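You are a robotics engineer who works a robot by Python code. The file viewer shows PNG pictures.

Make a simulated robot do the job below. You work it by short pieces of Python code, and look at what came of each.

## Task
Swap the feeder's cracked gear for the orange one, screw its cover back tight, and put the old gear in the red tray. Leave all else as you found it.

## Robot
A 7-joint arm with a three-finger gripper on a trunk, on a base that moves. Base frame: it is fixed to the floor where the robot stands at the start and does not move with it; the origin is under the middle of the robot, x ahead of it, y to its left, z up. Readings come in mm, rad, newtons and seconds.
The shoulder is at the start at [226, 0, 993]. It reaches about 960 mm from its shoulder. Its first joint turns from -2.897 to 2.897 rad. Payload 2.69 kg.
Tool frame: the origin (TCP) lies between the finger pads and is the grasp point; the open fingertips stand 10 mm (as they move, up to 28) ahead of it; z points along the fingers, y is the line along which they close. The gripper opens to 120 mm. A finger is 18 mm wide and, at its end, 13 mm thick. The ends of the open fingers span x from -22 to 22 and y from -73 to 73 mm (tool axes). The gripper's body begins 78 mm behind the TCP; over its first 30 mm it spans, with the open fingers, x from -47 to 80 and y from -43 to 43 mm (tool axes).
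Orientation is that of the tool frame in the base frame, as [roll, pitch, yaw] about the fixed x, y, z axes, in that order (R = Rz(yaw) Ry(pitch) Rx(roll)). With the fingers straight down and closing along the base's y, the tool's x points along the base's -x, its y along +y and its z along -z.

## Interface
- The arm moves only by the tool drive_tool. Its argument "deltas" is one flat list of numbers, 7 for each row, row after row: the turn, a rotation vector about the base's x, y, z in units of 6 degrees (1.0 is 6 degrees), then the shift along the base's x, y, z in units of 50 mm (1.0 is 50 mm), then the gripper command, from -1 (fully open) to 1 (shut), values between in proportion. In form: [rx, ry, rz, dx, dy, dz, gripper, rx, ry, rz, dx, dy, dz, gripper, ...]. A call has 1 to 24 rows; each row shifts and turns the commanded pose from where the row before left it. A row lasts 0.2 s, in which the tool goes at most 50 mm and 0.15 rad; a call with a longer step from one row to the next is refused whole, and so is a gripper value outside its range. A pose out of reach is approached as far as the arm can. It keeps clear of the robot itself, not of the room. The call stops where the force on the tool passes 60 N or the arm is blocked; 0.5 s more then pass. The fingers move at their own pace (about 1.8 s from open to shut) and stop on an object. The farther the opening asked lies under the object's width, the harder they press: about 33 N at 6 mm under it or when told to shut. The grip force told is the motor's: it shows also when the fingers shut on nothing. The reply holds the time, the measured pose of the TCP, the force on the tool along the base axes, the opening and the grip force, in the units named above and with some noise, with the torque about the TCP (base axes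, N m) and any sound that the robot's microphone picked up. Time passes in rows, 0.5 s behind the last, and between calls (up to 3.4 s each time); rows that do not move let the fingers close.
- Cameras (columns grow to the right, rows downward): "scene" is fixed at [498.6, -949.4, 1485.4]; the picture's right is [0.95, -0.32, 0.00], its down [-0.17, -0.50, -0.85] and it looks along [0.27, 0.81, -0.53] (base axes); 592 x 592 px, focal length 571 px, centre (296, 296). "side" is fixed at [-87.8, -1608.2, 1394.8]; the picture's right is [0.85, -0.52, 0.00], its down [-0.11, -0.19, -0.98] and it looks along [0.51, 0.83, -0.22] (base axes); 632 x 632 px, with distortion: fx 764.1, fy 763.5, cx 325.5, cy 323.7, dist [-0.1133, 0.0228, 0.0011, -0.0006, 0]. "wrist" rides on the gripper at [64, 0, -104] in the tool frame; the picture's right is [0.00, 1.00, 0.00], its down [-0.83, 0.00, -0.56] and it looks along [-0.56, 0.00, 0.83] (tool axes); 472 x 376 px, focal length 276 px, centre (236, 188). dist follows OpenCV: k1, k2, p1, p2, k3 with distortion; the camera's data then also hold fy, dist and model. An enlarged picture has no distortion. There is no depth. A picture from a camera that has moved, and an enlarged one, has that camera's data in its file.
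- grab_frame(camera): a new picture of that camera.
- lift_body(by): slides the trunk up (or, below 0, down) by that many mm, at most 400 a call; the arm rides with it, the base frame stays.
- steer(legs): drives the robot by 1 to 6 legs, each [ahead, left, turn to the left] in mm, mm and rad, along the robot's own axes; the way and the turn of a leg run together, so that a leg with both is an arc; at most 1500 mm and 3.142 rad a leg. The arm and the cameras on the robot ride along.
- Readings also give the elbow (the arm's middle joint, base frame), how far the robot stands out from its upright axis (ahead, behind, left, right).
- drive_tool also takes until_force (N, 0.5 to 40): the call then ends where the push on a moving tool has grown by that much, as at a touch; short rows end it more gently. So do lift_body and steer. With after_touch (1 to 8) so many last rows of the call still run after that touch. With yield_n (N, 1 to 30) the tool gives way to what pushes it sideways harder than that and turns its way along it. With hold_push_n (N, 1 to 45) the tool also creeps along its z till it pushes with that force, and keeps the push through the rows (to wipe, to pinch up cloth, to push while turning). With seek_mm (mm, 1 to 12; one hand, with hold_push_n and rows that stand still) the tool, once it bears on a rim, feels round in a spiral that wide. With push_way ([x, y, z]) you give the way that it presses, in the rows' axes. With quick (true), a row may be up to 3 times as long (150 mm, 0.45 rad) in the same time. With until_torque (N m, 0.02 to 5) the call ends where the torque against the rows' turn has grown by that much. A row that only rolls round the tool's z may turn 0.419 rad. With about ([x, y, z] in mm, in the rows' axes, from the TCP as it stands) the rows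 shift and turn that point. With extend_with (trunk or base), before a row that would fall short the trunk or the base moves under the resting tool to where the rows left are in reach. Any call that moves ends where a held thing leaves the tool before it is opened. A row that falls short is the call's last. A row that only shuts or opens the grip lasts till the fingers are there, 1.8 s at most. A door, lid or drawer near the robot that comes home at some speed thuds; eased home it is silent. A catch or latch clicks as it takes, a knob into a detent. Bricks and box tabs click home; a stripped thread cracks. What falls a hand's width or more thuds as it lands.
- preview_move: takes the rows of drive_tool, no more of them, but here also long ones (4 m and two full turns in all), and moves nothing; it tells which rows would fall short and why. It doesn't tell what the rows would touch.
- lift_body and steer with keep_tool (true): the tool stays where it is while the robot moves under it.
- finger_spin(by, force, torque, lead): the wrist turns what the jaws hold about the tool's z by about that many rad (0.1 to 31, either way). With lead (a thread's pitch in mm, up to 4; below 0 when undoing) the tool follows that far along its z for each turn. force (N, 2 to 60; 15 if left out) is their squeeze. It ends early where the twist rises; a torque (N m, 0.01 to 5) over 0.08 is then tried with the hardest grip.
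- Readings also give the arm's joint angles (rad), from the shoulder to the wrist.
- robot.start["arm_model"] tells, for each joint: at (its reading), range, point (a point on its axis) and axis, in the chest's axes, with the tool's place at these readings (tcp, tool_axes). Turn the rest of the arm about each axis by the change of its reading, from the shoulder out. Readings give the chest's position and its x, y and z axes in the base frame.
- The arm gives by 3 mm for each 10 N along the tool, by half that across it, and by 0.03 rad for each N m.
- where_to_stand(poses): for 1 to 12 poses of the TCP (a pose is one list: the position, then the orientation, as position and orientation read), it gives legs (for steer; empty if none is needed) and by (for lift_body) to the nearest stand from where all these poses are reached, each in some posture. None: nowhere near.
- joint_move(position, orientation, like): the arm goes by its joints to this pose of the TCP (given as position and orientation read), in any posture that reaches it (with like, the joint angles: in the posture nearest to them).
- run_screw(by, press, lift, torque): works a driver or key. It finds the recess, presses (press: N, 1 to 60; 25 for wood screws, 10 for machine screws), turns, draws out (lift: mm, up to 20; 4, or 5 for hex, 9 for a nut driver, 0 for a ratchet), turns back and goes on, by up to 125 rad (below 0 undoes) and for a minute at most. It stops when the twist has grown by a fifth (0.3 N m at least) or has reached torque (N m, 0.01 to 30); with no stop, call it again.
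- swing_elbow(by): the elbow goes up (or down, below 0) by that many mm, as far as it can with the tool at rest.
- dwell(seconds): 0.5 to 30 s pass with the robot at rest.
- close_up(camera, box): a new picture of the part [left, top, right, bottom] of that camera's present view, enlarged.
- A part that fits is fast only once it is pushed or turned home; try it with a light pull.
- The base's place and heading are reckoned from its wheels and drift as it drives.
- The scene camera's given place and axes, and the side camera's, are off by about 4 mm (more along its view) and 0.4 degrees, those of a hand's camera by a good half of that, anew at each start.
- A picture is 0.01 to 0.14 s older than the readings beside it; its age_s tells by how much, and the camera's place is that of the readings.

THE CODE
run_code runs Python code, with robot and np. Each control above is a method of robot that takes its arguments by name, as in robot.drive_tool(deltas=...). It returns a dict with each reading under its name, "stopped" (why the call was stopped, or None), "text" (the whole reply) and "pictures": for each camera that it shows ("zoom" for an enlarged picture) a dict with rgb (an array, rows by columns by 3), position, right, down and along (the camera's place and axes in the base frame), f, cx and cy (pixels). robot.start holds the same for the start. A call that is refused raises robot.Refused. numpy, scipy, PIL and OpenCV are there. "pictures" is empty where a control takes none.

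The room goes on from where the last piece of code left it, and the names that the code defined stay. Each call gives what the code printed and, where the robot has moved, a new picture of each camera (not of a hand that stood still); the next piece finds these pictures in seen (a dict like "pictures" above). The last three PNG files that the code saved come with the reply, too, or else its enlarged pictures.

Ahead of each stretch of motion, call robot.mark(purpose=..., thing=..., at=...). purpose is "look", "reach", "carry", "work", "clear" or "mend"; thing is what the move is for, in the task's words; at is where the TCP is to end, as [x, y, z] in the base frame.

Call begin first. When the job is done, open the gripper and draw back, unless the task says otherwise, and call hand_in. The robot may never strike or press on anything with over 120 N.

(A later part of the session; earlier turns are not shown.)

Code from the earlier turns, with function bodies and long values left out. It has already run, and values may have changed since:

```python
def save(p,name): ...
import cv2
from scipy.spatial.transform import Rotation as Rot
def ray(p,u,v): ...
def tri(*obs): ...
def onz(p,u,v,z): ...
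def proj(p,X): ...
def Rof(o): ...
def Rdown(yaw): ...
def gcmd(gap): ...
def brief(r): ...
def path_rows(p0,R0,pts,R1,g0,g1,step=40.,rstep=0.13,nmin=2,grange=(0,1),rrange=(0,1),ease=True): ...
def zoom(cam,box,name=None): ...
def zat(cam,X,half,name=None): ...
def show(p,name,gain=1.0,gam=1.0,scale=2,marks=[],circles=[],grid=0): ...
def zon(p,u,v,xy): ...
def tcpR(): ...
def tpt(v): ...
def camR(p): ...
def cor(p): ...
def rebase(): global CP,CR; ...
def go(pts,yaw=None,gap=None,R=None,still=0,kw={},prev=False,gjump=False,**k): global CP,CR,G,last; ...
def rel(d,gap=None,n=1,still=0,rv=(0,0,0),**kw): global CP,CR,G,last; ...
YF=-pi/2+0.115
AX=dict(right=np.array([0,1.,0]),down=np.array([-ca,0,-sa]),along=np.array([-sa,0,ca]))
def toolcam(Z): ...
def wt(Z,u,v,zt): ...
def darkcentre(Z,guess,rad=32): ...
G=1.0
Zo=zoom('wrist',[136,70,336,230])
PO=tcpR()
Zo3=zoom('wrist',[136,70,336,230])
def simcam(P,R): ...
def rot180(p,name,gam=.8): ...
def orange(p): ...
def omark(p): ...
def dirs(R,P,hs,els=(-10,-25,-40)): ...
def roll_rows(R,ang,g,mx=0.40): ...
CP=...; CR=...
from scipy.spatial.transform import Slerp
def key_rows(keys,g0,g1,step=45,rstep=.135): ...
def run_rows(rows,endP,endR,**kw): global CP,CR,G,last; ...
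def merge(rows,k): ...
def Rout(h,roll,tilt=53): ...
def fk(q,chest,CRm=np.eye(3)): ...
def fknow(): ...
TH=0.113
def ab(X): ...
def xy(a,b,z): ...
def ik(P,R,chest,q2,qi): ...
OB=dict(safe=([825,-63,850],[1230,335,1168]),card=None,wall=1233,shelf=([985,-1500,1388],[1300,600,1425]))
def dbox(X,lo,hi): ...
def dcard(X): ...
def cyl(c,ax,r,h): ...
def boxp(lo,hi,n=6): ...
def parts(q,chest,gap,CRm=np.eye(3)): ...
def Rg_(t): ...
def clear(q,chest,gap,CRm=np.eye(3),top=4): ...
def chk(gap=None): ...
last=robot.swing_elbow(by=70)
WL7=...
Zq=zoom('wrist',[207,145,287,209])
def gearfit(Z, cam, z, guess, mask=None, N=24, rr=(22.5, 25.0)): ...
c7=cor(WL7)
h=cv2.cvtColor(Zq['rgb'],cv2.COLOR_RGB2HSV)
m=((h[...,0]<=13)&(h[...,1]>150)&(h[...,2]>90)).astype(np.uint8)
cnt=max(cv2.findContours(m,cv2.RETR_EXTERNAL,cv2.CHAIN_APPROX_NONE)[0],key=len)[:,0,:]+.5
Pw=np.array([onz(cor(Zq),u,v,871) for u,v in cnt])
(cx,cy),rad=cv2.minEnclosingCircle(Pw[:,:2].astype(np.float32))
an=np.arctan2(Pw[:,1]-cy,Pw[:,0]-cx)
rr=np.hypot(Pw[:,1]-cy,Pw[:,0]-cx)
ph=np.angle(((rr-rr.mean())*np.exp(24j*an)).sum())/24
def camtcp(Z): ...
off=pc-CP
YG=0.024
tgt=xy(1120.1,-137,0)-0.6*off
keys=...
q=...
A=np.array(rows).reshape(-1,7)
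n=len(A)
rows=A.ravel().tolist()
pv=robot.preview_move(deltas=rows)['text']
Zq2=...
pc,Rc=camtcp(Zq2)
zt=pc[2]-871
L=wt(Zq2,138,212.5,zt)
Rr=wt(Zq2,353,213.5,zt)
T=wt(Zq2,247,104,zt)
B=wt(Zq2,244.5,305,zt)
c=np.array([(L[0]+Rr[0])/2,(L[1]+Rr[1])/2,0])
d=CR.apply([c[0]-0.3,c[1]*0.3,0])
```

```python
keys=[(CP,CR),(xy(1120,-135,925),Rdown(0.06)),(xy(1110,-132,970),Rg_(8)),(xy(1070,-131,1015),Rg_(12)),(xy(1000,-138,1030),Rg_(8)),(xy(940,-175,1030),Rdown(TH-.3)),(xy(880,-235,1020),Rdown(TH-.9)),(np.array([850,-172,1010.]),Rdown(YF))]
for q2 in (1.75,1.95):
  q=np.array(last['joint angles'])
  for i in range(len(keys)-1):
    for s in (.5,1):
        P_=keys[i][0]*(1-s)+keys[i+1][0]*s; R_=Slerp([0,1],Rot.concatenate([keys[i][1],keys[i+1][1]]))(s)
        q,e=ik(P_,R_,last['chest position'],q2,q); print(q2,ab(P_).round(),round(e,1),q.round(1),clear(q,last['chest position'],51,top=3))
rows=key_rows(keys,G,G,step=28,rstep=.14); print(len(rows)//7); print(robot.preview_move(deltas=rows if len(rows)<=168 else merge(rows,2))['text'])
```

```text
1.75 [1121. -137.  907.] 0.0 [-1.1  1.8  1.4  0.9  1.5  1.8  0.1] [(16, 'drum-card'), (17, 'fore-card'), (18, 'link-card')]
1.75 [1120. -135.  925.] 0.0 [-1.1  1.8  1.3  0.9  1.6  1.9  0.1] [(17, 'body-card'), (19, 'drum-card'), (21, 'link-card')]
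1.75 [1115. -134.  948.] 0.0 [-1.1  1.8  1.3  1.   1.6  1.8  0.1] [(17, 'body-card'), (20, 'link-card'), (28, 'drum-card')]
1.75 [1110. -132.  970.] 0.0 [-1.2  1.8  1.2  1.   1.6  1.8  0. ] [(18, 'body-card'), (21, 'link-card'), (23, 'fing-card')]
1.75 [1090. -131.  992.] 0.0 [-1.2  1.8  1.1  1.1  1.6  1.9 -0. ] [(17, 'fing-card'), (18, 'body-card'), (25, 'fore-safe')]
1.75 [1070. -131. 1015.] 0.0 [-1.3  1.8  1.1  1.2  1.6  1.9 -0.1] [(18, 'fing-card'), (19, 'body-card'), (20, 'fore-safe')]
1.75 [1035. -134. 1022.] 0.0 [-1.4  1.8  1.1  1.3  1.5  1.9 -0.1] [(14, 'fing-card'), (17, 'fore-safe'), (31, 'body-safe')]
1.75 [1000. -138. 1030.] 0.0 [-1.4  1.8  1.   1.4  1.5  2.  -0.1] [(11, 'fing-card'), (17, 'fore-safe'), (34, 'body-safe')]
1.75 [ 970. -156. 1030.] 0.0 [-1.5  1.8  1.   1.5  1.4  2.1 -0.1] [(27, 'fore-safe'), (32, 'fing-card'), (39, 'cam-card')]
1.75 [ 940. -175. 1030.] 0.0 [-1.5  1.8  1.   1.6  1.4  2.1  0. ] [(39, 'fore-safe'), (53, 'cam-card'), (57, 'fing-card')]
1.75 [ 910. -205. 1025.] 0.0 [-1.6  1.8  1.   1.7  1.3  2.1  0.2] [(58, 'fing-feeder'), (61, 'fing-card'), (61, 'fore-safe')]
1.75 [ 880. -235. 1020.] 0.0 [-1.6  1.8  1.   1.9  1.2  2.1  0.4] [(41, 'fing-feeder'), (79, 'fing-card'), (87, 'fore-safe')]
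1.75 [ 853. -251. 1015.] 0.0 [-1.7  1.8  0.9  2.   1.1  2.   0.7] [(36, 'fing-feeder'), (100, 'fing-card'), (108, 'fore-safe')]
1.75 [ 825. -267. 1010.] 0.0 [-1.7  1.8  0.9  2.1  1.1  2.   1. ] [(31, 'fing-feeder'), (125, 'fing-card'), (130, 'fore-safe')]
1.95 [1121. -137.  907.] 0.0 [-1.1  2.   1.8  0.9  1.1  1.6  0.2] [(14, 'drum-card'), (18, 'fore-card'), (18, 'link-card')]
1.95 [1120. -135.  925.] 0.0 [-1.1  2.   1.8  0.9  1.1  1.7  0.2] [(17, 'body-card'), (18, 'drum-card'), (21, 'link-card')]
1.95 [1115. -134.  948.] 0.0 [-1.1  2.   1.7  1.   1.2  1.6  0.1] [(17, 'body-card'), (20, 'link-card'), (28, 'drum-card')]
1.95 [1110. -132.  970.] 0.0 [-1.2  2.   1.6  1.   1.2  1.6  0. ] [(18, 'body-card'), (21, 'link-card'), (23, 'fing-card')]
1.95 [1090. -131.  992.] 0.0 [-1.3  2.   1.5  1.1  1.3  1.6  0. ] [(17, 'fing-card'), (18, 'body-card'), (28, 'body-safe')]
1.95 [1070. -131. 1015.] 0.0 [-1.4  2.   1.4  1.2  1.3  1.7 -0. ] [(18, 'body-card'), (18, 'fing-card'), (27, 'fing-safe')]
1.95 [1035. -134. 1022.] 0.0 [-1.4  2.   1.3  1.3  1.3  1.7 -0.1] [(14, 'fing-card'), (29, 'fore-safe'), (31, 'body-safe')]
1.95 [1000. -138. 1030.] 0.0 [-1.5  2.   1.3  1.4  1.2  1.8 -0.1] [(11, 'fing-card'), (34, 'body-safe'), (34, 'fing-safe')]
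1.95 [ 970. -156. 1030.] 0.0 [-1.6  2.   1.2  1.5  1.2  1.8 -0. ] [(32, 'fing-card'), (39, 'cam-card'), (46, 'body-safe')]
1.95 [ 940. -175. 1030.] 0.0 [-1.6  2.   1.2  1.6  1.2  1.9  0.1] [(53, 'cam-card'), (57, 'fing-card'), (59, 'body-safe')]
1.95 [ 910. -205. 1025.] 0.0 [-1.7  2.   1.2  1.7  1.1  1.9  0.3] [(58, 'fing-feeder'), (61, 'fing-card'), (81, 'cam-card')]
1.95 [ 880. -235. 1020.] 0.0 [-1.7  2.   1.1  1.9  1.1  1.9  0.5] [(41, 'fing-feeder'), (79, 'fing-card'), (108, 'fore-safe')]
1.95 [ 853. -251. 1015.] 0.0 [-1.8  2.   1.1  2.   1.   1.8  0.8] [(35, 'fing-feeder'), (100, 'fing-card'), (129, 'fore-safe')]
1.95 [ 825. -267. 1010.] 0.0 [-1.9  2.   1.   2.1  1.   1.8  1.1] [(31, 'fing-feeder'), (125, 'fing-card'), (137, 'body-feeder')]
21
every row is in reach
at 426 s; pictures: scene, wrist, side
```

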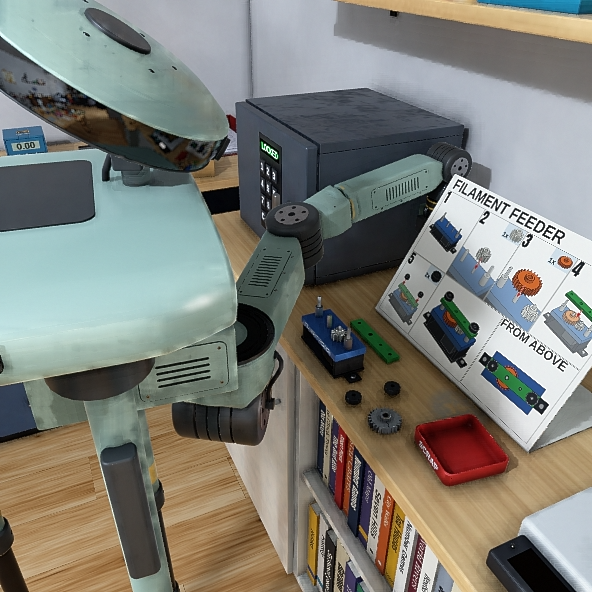

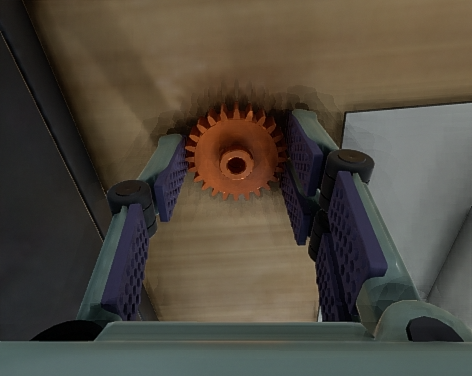

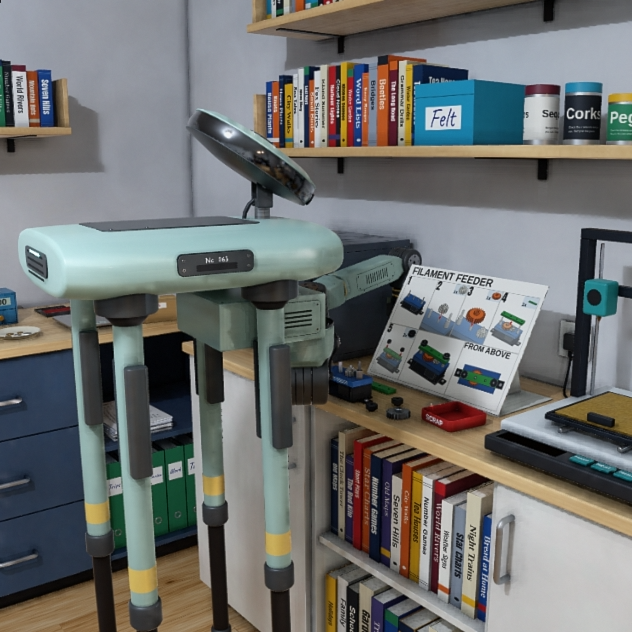

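```python
keys=[(CP,CR),(xy(1120,-135,925),Rdown(0.06)),(xy(1110,-132,970),Rg_(8)),(xy(1070,-130,1015),Rg_(12)),(xy(1000,-131,1030),Rg_(10)),(xy(945,-160,1028),Rdown(TH-.2)*Rot.from_euler('y',np.radians(4))),(xy(895,-225,1018),Rdown(TH-.85)),(np.array([868,-170,1005.]),Rdown(YF))]
rows=key_rows(keys,G,G,step=28,rstep=.14); pv=robot.preview_move(deltas=rows)['text']; print(len(rows)//7,pv)
if 'every row' in pv:
    robot.mark(purpose='carry',thing='orange gear',at=[824.6,-179,940])
    ok=run_rows(rows,*keys[-1]); chk()
    if ok and last['finger_gap']>48:
        last=robot.steer(legs=[[-172,232,0]],keep_tool=True); brief(last); print(last['robot x, y, heading']); chk()
        WL8=robot.grab_frame(camera='wrist')['pictures']['wrist']; show(WL8,'a.png',gam=.7,grid=50)
```

```text
22 every row is in reach
t 430.4 pos [868.7, -168.8, 1006.6] ori [3.137, 0.003, -1.456] F [0.5, 0.2, 0.0] T [-0.02, 0.0, -0.03] gap 50.5 grip 31.9 stop None
  q [-1.805, 1.908, 1.038, 2.03, 1.011, 1.864, 1.056] elbow [545.8, -65.1, 1119.0] chest [492.3, -396.2, 985.8]
  >> joints allow a turn about the tool's z of: [1.92, -0.175]
  err [0.7 1.2 1.6]
  clear [(27, 'fing-feeder'), (108, 'fing-card'), (133, 'body-feeder'), (135, 'fore-safe'), (143, 'cam-feeder')] ab [ 844.13 -265.68 1006.6 ]
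t 432.0 pos [868.7, -167.9, 1005.5] ori [-3.138, -0.001, -1.457] F [-0.5, -0.7, -0.1] T [0.01, 0.03, -0.01] gap 50.5 grip 32.0 stop None
  q [-1.712, 1.948, 1.058, 2.03, 0.99, 1.819, 0.963] elbow [551.8, -28.5, 1134.2] chest [467.7, -360.7, 985.1]
  >> cut short: leg 1
[340.5, -361.5, 0.004]
  clear [(26, 'fing-feeder'), (106, 'fing-card'), (123, 'fore-safe'), (132, 'body-feeder'), (142, 'cam-feeder')] ab [ 844.23 -264.78 1005.5 ]
at 432 s; pictures: scene, wrist, side, a.png
```

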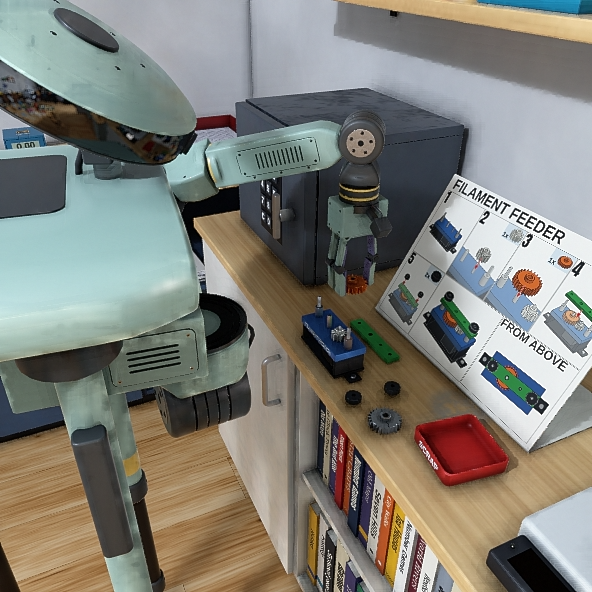

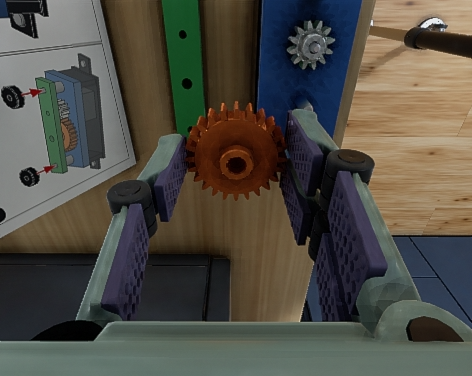

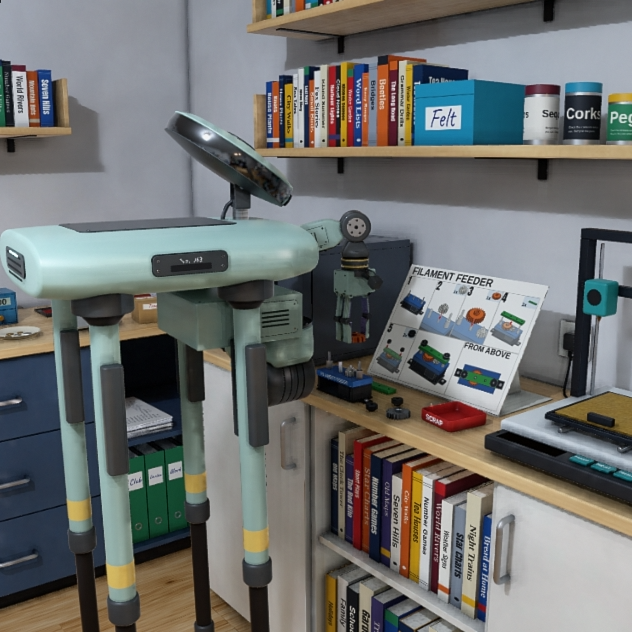

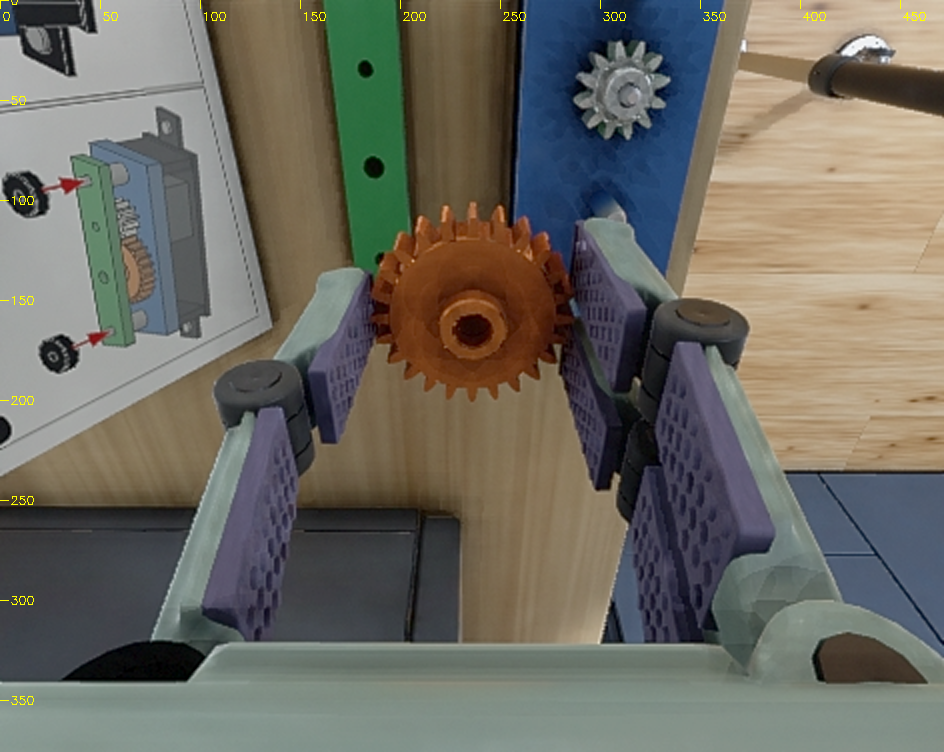

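```python
print(last['text'][-260:])
last=robot.swing_elbow(by=-50); brief(last); chk()
last=robot.steer(legs=[[-148,197,0]],keep_tool=True); brief(last); print(last['robot x, y, heading']); chk()
WL8=robot.grab_frame(camera='wrist')['pictures']['wrist']; show(WL8,'a.png',gam=.7,grid=50)
```

```text
el left (down, up): [-562.0, 51.0]
robot x, y, heading: [340.5, -361.5, 0.004]
stands out: [577.0, 306.0, 406.0, 306.0]
chest position: [467.7, -360.7, 985.1]
chest axes: [[1.0, 0.0003, -0.0001], [-0.0003, 1.0, 0.0001], [0.0001, -0.0001, 1.0]]
cut short: leg 1
t 432.8 pos [868.5, -167.6, 1005.4] ori [-3.138, -0.001, -1.457] F [0.0, 0.5, 0.1] T [0.02, -0.01, -0.03] gap 50.5 grip 31.7 stop None
  q [-1.623, 1.805, 0.983, 2.032, 1.065, 1.958, 0.874] elbow [580.4, -14.3, 1087.7] chest [467.7, -360.6, 985.8]
  clear [(26, 'fing-feeder'), (106, 'fing-card'), (106, 'fore-safe'), (132, 'body-feeder'), (142, 'cam-feeder')] ab [ 844.06 -264.46 1005.4 ]
t 438.4 pos [869.7, -162.1, 1005.5] ori [-3.138, -0.001, -1.457] F [-0.1, 0.1, -0.8] T [0.0, 0.0, -0.02] gap 50.5 grip 32.2 stop None
  q [-0.976, 2.002, 1.241, 1.745, 1.079, 1.787, 0.559] elbow [628.0, 92.3, 1145.8] chest [318.7, -158.7, 986.9]
[195.6, -157.7, -0.0]
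  clear [(27, 'fing-feeder'), (56, 'fore-safe'), (107, 'fing-card'), (119, 'elbow-safe'), (133, 'body-feeder')] ab [ 845.87 -259.13 1005.5 ]
at 438 s; pictures: scene, wrist, side, a.png
```

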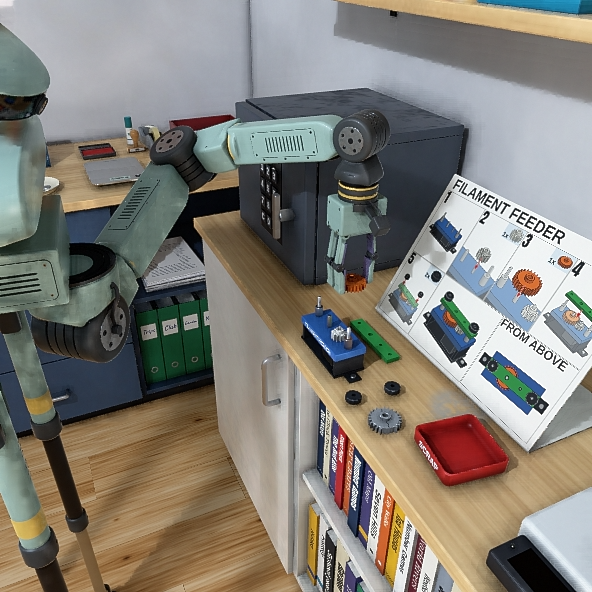

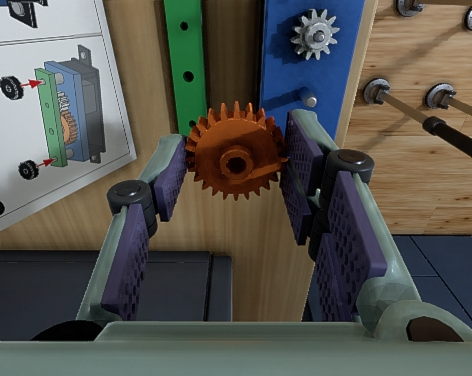

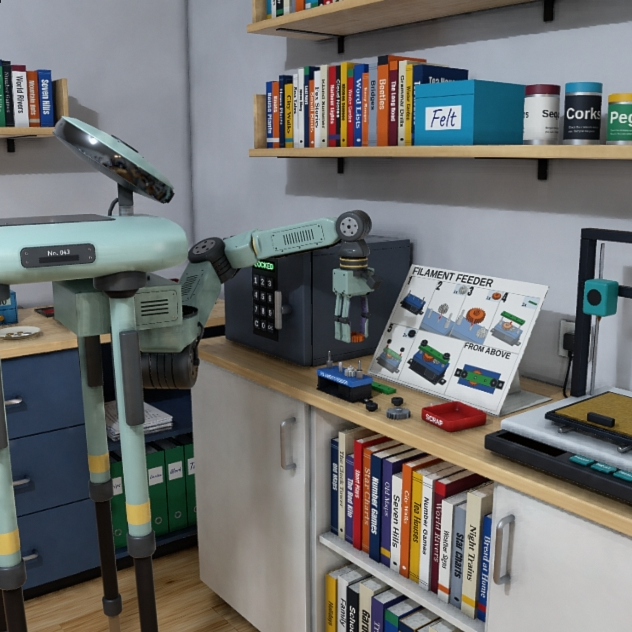

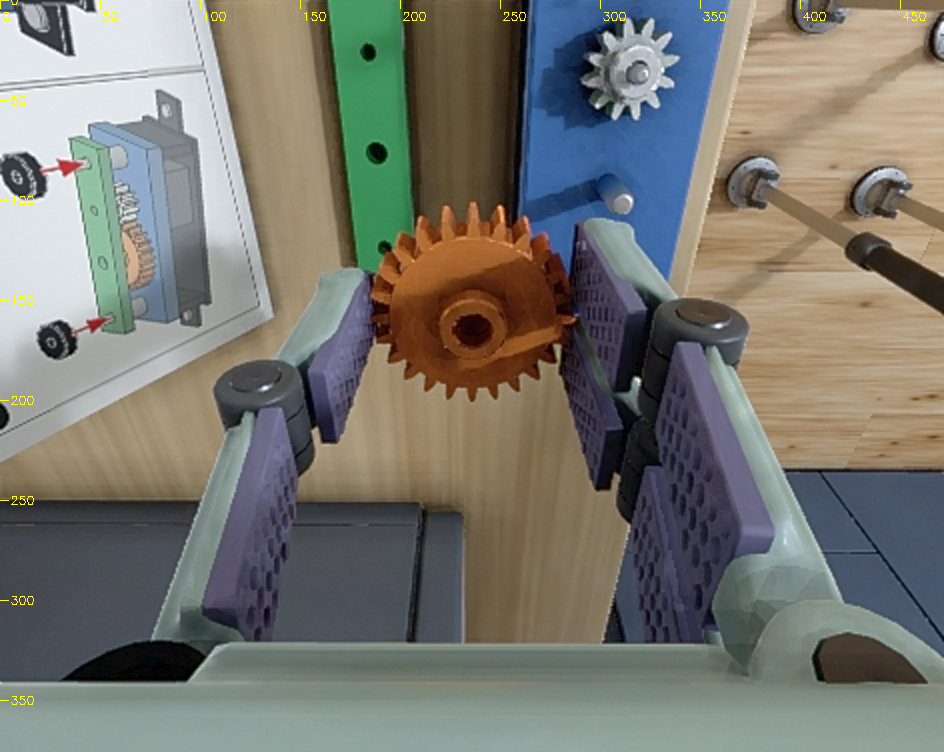

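```python
Zf=zoom('wrist',[240,0,400,128]); show(Zf,'a.png',gam=.8,grid=50)
Zh=zoom('wrist',[136,70,336,230]); show(Zh,'b.png',gam=.7,grid=50)
pc,Rc=camtcp(Zf); print(pc,Rc.as_euler('xyz'),last['position'])
```

```text
[ 868.74 -160.38 1006.01] [-3.14 -0.   -1.45] [869.7, -162.1, 1005.5]
at 438 s; pictures: a.png, b.png
```

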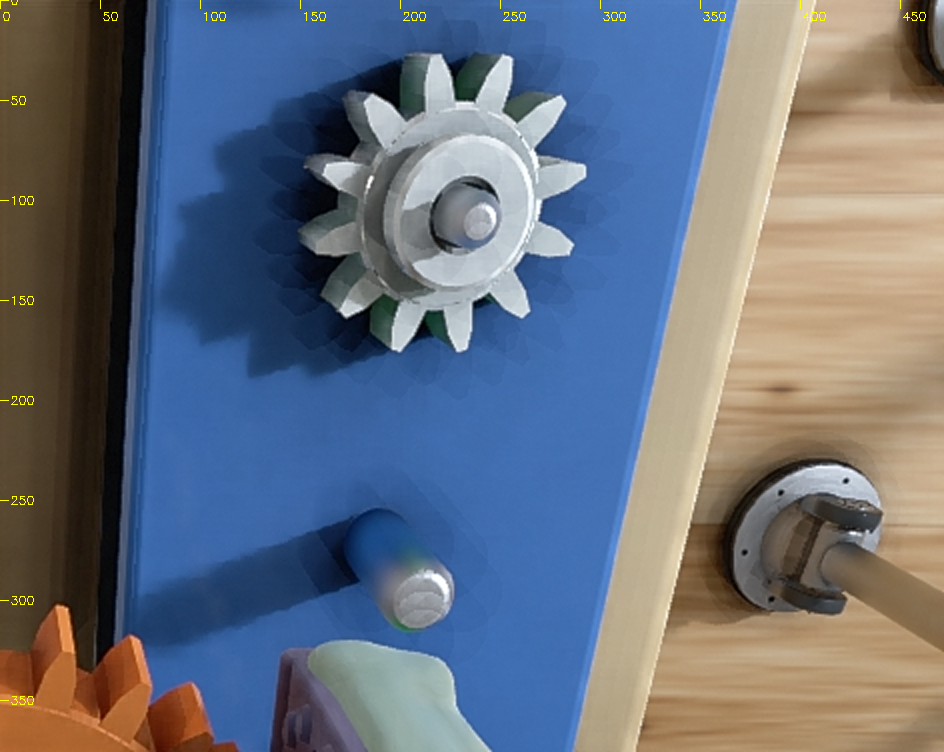

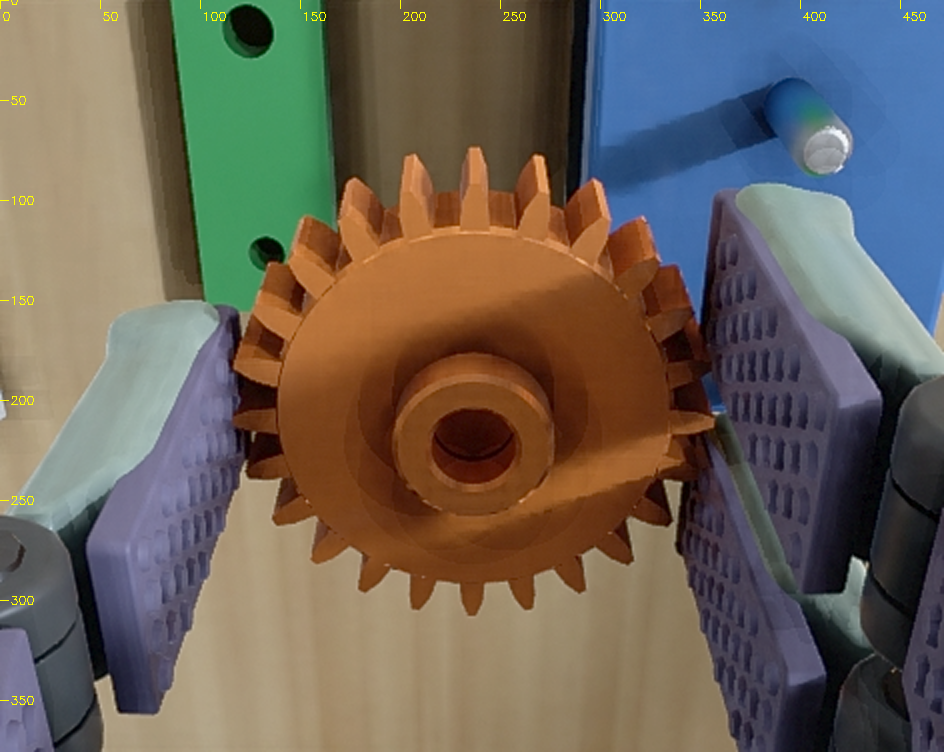

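```python
for zt in (17,18,19,20):
    L=wt(Zh,117,210.5,zt);Rr=wt(Zh,357.5,211.5,zt);T=wt(Zh,237.5,96,zt);B=wt(Zh,236.5,307,zt); print(zt,(L+Rr)/2,(T+B)/2,np.linalg.norm(L-Rr),np.linalg.norm(T-B),wt(Zh,238,225,zt-5))
cf=cor(Zf); sh=onz(cf,211,301,932); pn=onz(cf,239.5,109.5,932); print('shaft',sh,'base',onz(cf,190,272,909),'pinion',pn,np.linalg.norm(sh-pn),np.arctan2(*(pn-sh)[1::-1]))
t1=onz(cf,200,175.5,921.5);t2=onz(cf,230.5,175.5,921.5); pcn=onz(cf,226,101.5,921.5); print('gap dir',np.arctan2(*(pcn-(t1+t2)/2)[1::-1]),pcn)
print('old: shaft',PO[0]+PO[1].apply([-3.47,-.11,11.3]),camtcp(Zo)[0]+camtcp(Zo)[1].apply([-3.47,-.11,11.3]))
```

```text
17 [ 1.14  0.38 17.  ] [ 0.86  0.3  17.  ] 51.77030131012742 50.74477828717654 [ 0.49  0.52 12.  ]
18 [ 0.61  0.38 18.  ] [ 0.33  0.31 18.  ] 52.18746731584965 51.153680610199714 [-0.07  0.52 13.  ]
19 [ 0.08  0.39 19.  ] [-0.2   0.31 19.  ] 52.60463332157187 51.56258293322289 [-0.63  0.53 14.  ]
20 [-0.45  0.39 20.  ] [-0.74  0.31 20.  ] 53.021799327294076 51.971485256246076 [-1.18  0.53 15.  ]
shaft [ 821.4  -179.38  932.  ] base [ 821.45 -179.66  909.  ] pinion [ 825.99 -216.62  932.  ] 37.52553577337193 -1.4480478063340931
gap dir -1.4540450874545159 [ 826.27 -217.12  921.5 ]
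old: shaft [ 825.16 -178.76  931.99] [ 824.22 -179.4   932.86]
at 438 s; pictures: none, as the robot has not moved
```

```python
print(Rc.as_rotvec(),repr(Rc.as_euler('xyz').tolist()))
CP=pc.copy(); CR=Rdown(YF)
YF=-1.453
robot.mark(purpose='carry',thing='orange gear',at=[821.8,-179.2,940])
go([[821.8,-179.2,1000],[821.8,-179.2,966.5]],yaw=YF,step=16)
Zi=zoom('wrist',[136,20,336,240]); show(Zi,'a.png',gam=.8,grid=50)
Zi2=zat('side',[824,-180,935],24); show(Zi2,'b.png',gam=.7,scale=1,grid=50)
Zi3=zat('scene',[824,-180,935],30); show(Zi3,'c.png',gam=.7,scale=1,grid=50)
```

```text
[-2.35  2.08 -0.  ] [-3.1395198026244513, -0.0013979732754960672, -1.4503213432552489]
t 439.9 pos [821.3, -181.0, 965.8] ori [-3.138, -0.001, -1.457] F [1.1, 0.5, 0.1] T [-0.04, -0.01, 0.02] gap 50.5 grip 31.8 stop None
  q [-1.045, 1.962, 1.236, 1.984, 1.077, 1.695, 0.419] elbow [613.9, 108.4, 1142.0] chest [320.0, -159.1, 991.8]
  >> joints allow a turn about the tool's z of: [2.618, -3.491]
  cmd [ 821.8 -179.2  966.5] err [-0.5 -1.8 -0.7] tilt [-0.58 -3.68 -4.  ]
at 440 s; pictures: scene, wrist, side, a.png, b.png, c.png
```

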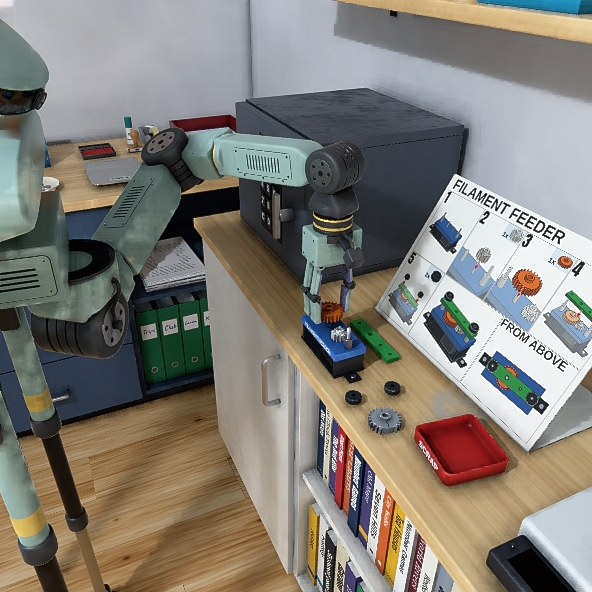

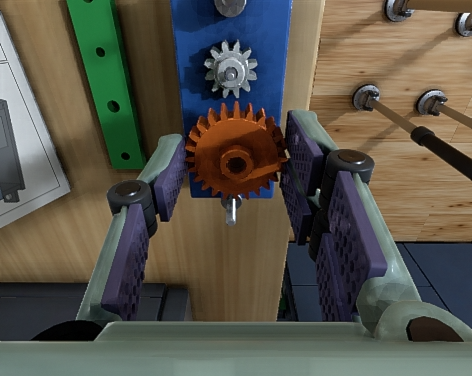

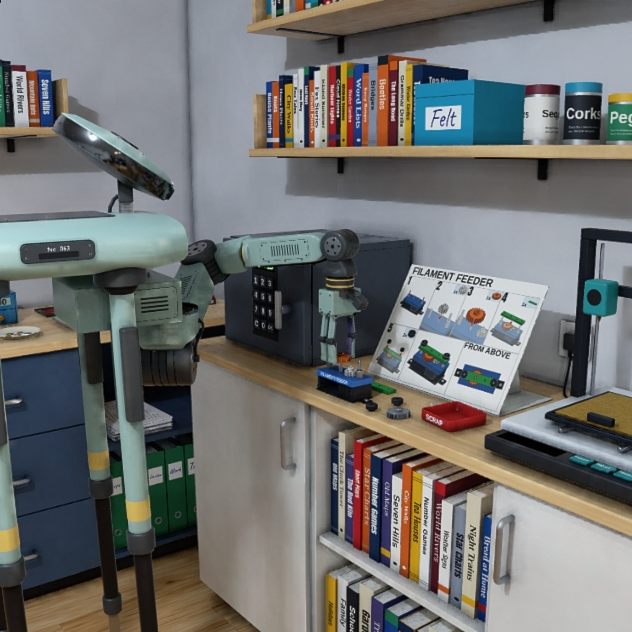

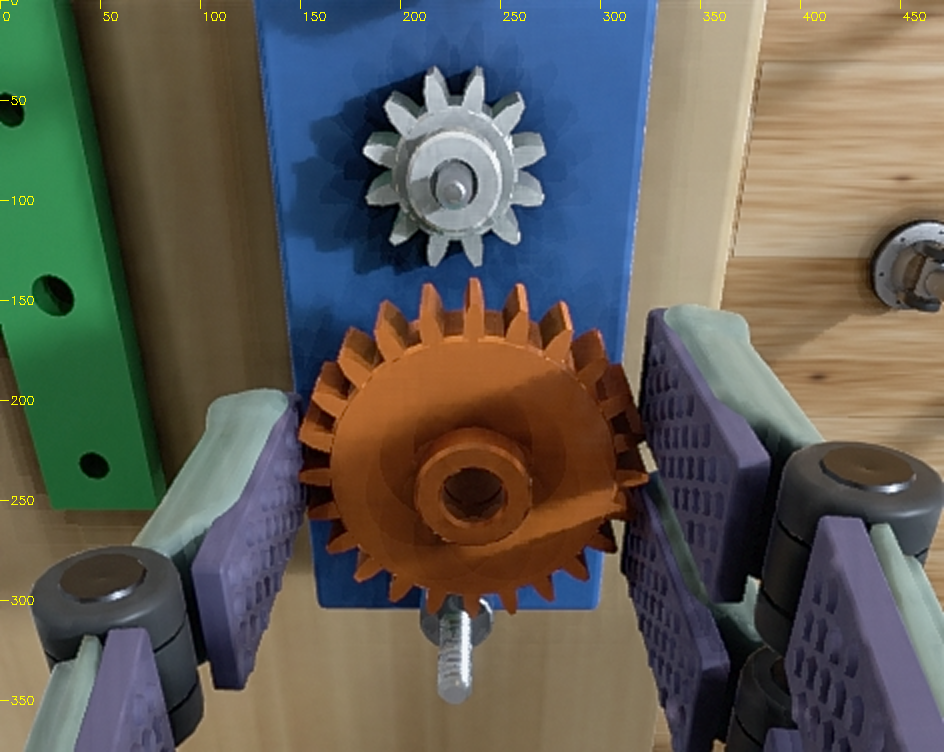

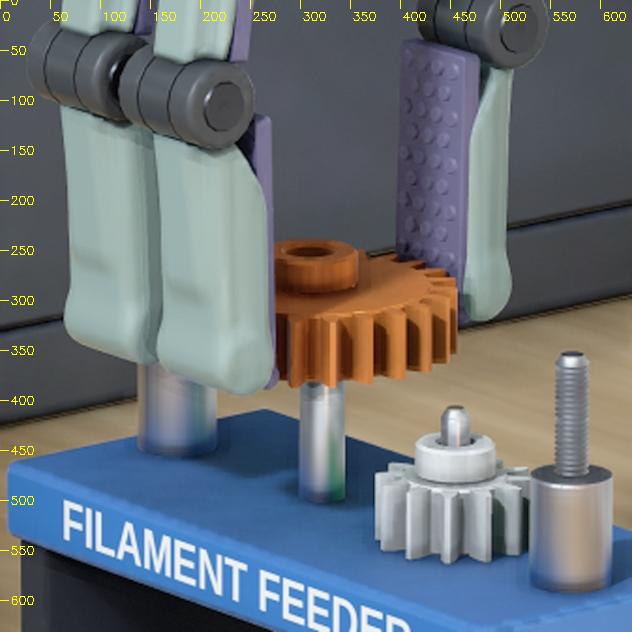

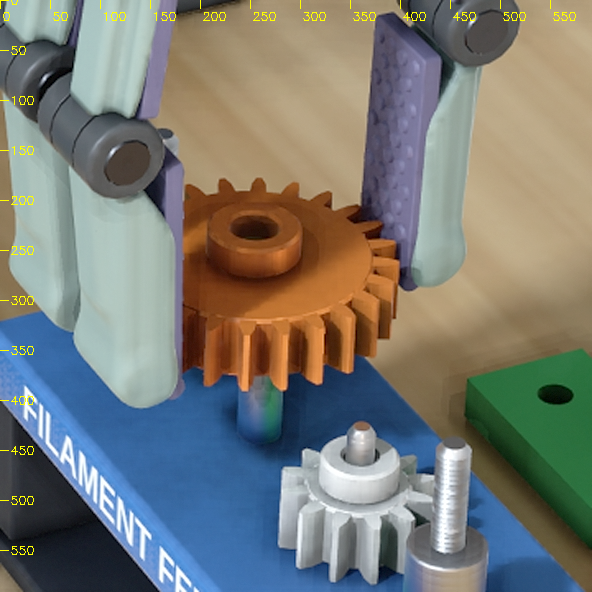

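```python
def pair(Z,a,b,za,zb,zs):
    for z in zs:
        A=wt(Z,*a,z-za);B=wt(Z,*b,z-zb); print(round(z,1),A,B,round(np.linalg.norm((A-B)[:2]),2),'shaft',A[:2]+(B-A)[:2]*37.5/np.linalg.norm((A-B)[:2]))
print('old',camtcp(Zo3)[0]); pair(Zo3,(236,11),(235,351),932,950,[967,968,969,970])
print('oldgear centre',(wt(Zo3,121,205.5,21.3)+wt(Zo3,355,205.5,21.3))/2,np.linalg.norm(wt(Zo3,121,205.5,21.3)-wt(Zo3,355,205.5,21.3)))
print('new',camtcp(Zi)[0],camtcp(Zi)[1].as_euler('xyz').tolist()); pair(Zi,(227.5,96.5),(227.5,344.5),932,950,[964,965,966,967,968])
```

```text
old [ 824.2  -179.28  969.51]
967 [38.13  0.1  35.  ] [-38.1   -0.15  17.  ] 76.23 shaft [ 0.63 -0.02]
968 [37.92  0.1  36.  ] [-38.95  -0.15  18.  ] 76.87 shaft [ 0.42 -0.02]
969 [37.72  0.1  37.  ] [-39.79  -0.15  19.  ] 77.52 shaft [ 0.22 -0.02]
970 [37.52  0.1  38.  ] [-40.64  -0.15  20.  ] 78.16 shaft [ 0.02 -0.02]
oldgear centre [ 0.23  0.54 21.3 ] 51.840574303711136
new [ 820.93 -181.41  966.73] [-3.1398668544601516, -0.0025987477900153433, -1.4505131834738854]
964 [37.93 -2.27 32.  ] [-37.22  -2.76  14.  ] 75.15 shaft [ 0.43 -2.51]
965 [37.72 -2.29 33.  ] [-38.08  -2.78  15.  ] 75.8 shaft [ 0.22 -2.53]
966 [37.51 -2.31 34.  ] [-38.94  -2.8   16.  ] 76.46 shaft [ 0.01 -2.55]
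967 [37.3  -2.32 35.  ] [-39.8   -2.83  17.  ] 77.11 shaft [-0.2  -2.57]
968 [37.09 -2.34 36.  ] [-40.66  -2.85  18.  ] 77.76 shaft [-0.41 -2.59]
at 440 s; pictures: none, as the robot has not moved
```

```python
rel([2.7,0.75,-1.0],n=2)
Zi=zoom('wrist',[136,20,336,240]); show(Zi,'a.png',gam=.8,grid=50)
Zi2=zat('side',[824,-180,935],24); show(Zi2,'b.png',gam=.7,scale=1,grid=50)
Zi3=zat('scene',[824,-180,935],30); show(Zi3,'c.png',gam=.7,scale=1,grid=50)
print(camtcp(Zi)[0])
```

```text
t 440.6 pos [824.9, -181.3, 965.8] ori [-3.138, -0.001, -1.457] F [0.3, 0.1, -0.9] T [0.0, 0.0, 0.0] gap 50.5 grip 32.2 stop None
  q [-1.038, 1.96, 1.244, 1.974, 1.084, 1.695, 0.424] elbow [616.2, 109.6, 1138.2] chest [320.1, -159.1, 991.8]
  >> joints allow a turn about the tool's z of: [2.618, -3.491]
  cmd [ 824.5  -178.45  965.5 ] err [ 0.4  -2.85  0.3 ]
[ 823.4  -181.04  965.04]
at 441 s; pictures: scene, wrist, side, a.png, b.png, c.png
```

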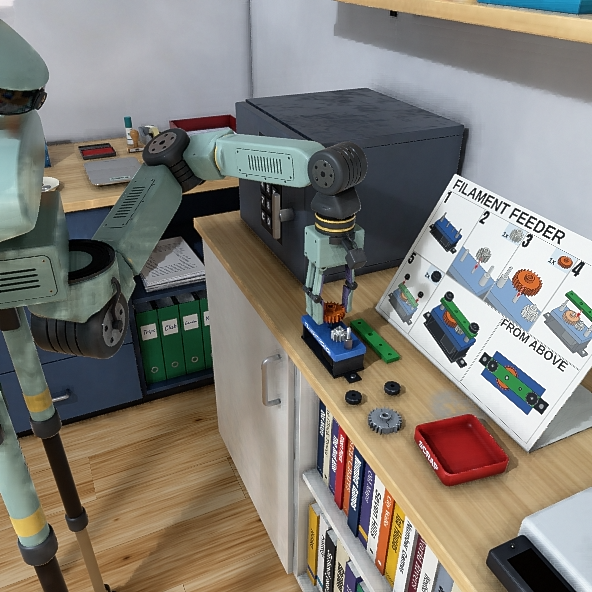

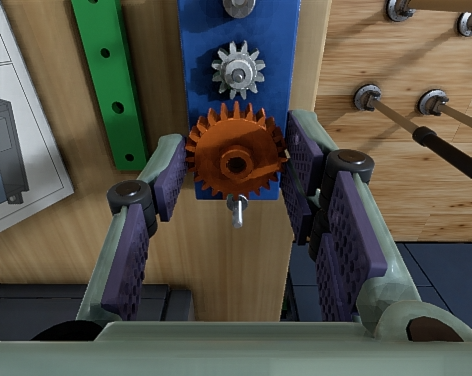

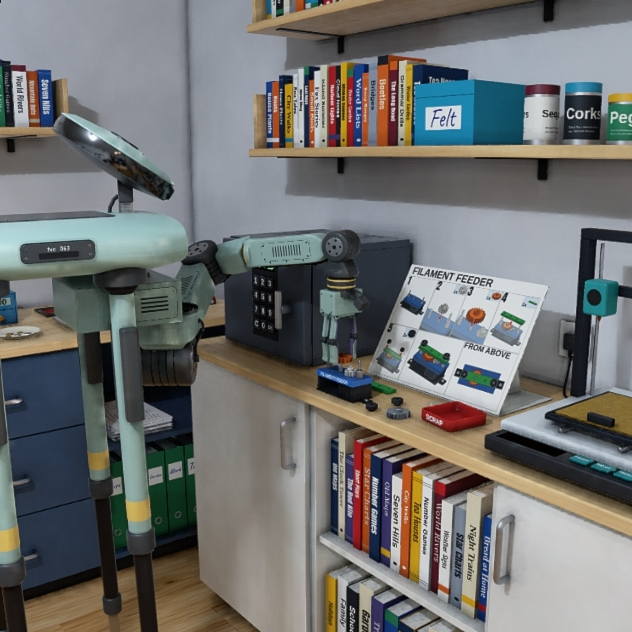

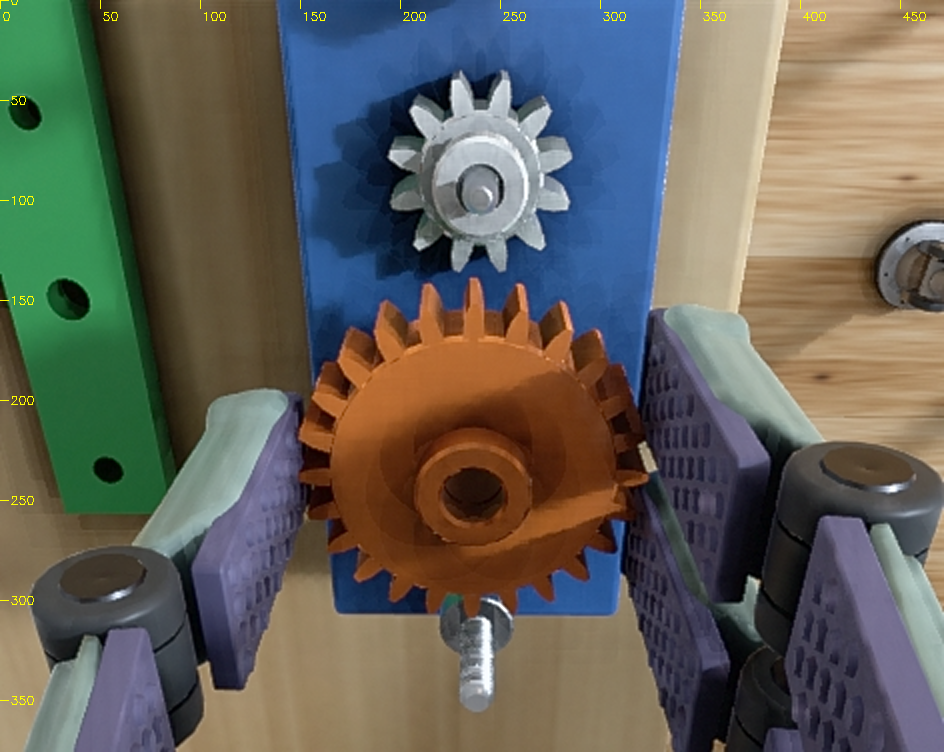

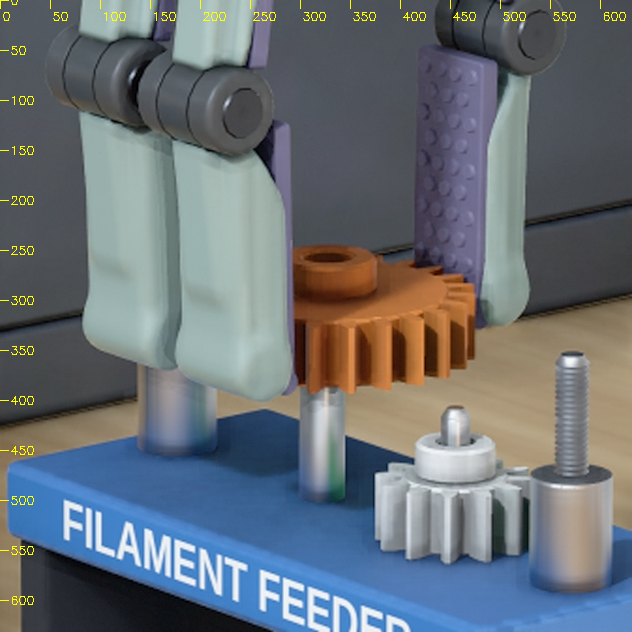

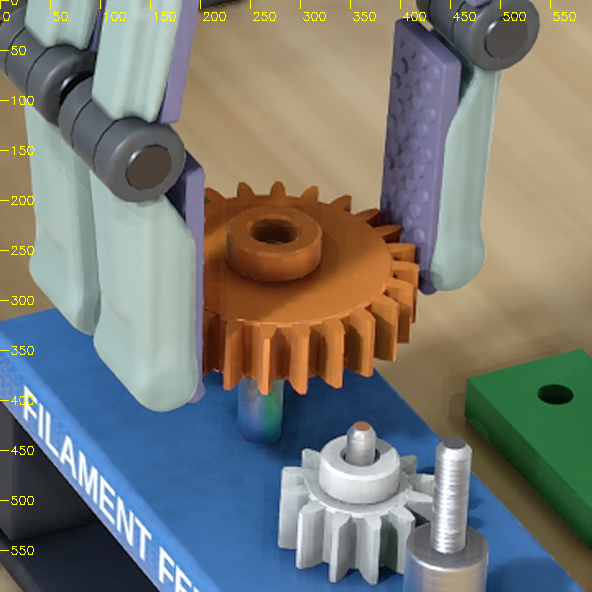

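```python
pair(Zi,(240.5,99),(238.5,349),932,950,[965,966,967])
rel([-0.8,0.6,-0.5],n=1)
robot.mark(purpose='work',thing='orange gear',at=[823.5,-179.5,940])
rel([0,0,-10],n=5,until_force=6)
Zi=zoom('wrist',[136,20,336,240]); show(Zi,'a.png',gam=.8,grid=50)
Zi2=zat('side',[824,-180,935],24); show(Zi2,'b.png',gam=.7,scale=1,grid=50)
```

```text
965 [37.05  1.37 33.  ] [-40.09   0.95  15.  ] 77.15 shaft [-0.45  1.17]
966 [36.84  1.38 34.  ] [-40.97   0.96  16.  ] 77.81 shaft [-0.66  1.18]
967 [36.63  1.39 35.  ] [-41.85   0.97  17.  ] 78.47 shaft [-0.87  1.19]
t 441.0 pos [823.2, -179.7, 965.5] ori [-3.138, -0.001, -1.457] F [0.9, -0.7, 0.0] T [0.03, 0.0, -0.03] gap 50.5 grip 32.1 stop None
  q [-1.04, 1.96, 1.243, 1.977, 1.084, 1.693, 0.422] elbow [614.5, 107.1, 1139.9] chest [320.0, -159.1, 991.8]
  >> joints allow a turn about the tool's z of: [2.618, -3.491]
  cmd [ 823.7  -177.85  965.  ] err [-0.5  -1.85  0.5 ]
t 442.4 pos [824.7, -181.4, 953.9] ori [3.141, -0.002, -1.455] F [-2.0, -0.6, -0.2] T [-0.05, 0.1, -0.02] gap 50.5 grip 31.8 stop None
  q [-1.038, 1.948, 1.26, 1.99, 1.098, 1.681, 0.421] elbow [616.2, 109.4, 1136.3] chest [319.9, -159.1, 991.9]
  >> joints allow a turn about the tool's z of: [2.618, -3.491]
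  cmd [ 823.7  -177.85  955.  ] err [ 1.   -3.55 -1.1 ]
at 442 s; pictures: scene, wrist, side, a.png, b.png
```

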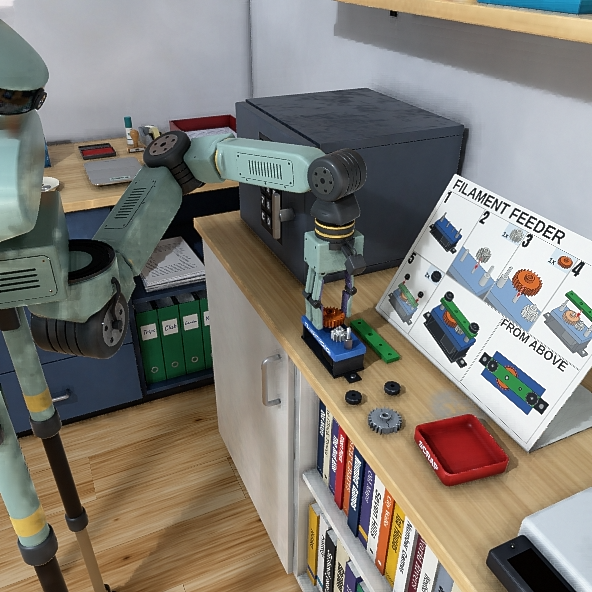

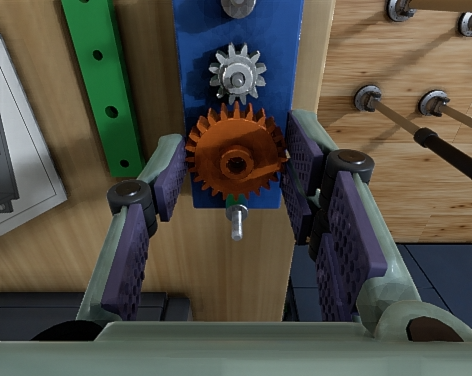

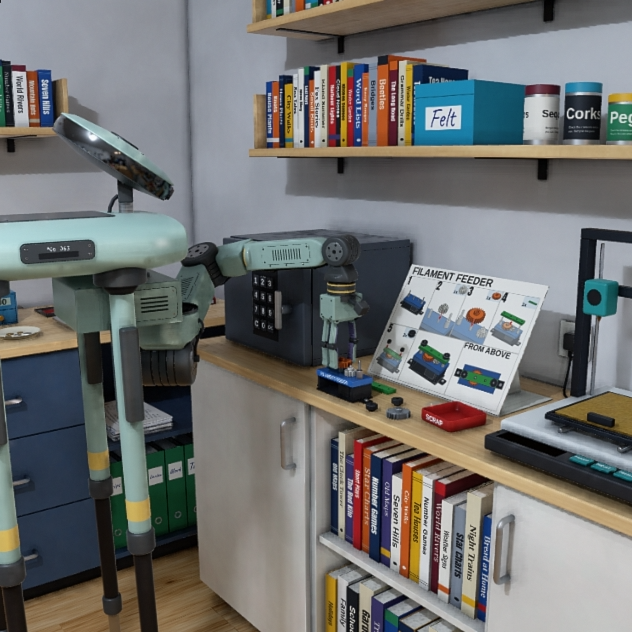

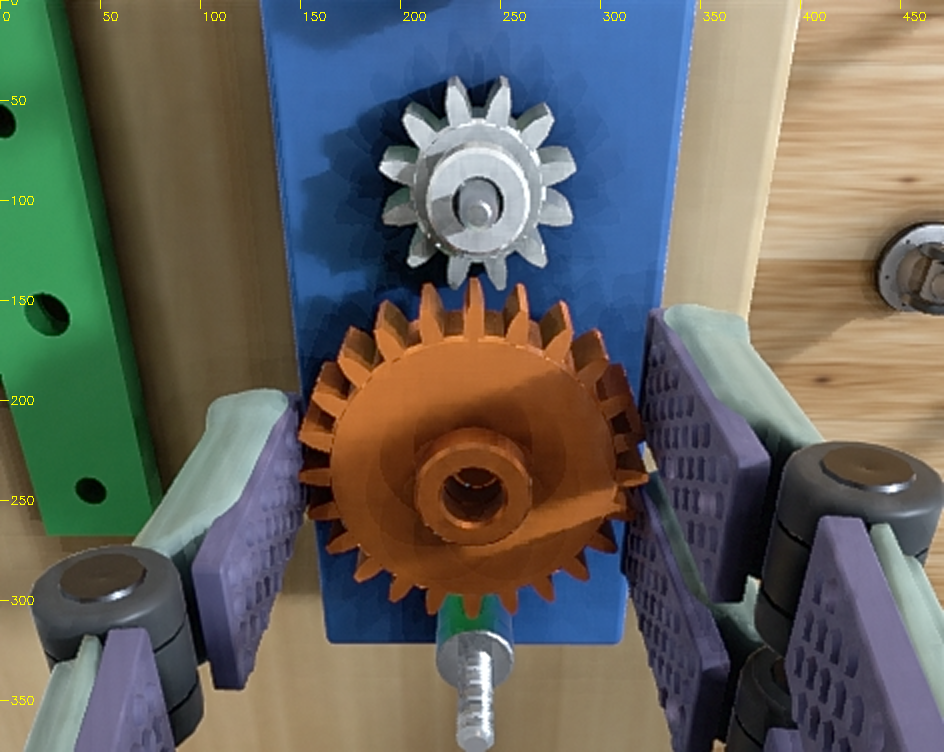

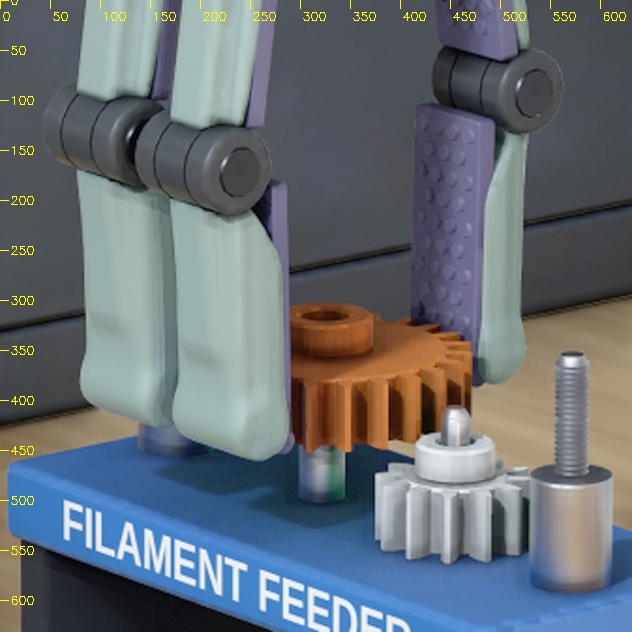

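```python
rel([-0.8,0,-19],n=8,until_force=8)
Zi=zoom('wrist',[136,40,336,230]); show(Zi,'a.png',gam=.8,grid=50)
Zi2=zat('side',[824,-185,920],24); show(Zi2,'b.png',gam=.7,scale=1,grid=50)
```

```text
t 444.8 pos [823.1, -179.7, 940.5] ori [3.141, -0.002, -1.457] F [-0.3, -0.2, 0.9] T [0.03, 0.03, 0.0] gap 50.5 grip 32.8 stop stopped in row 8: the force on the tool changed by as much as was asked; the commanded pose now lies on the row's line, as far along as the tool got
  q [-1.044, 1.93, 1.283, 2.018, 1.122, 1.656, 0.41] elbow [615.7, 114.0, 1129.4] chest [320.0, -159.1, 991.8]
  >> joints allow a turn about the tool's z of: [2.618, -3.491]
  >> stopped in row 8: the force on the tool changed by as much as was asked; the commanded pose now lies on the row's line, as far along as the tool got
  cmd [ 823.09 -177.85  940.5 ] err [ 0.01 -1.85 -0.  ]
at 445 s; pictures: scene, wrist, side, a.png, b.png
```

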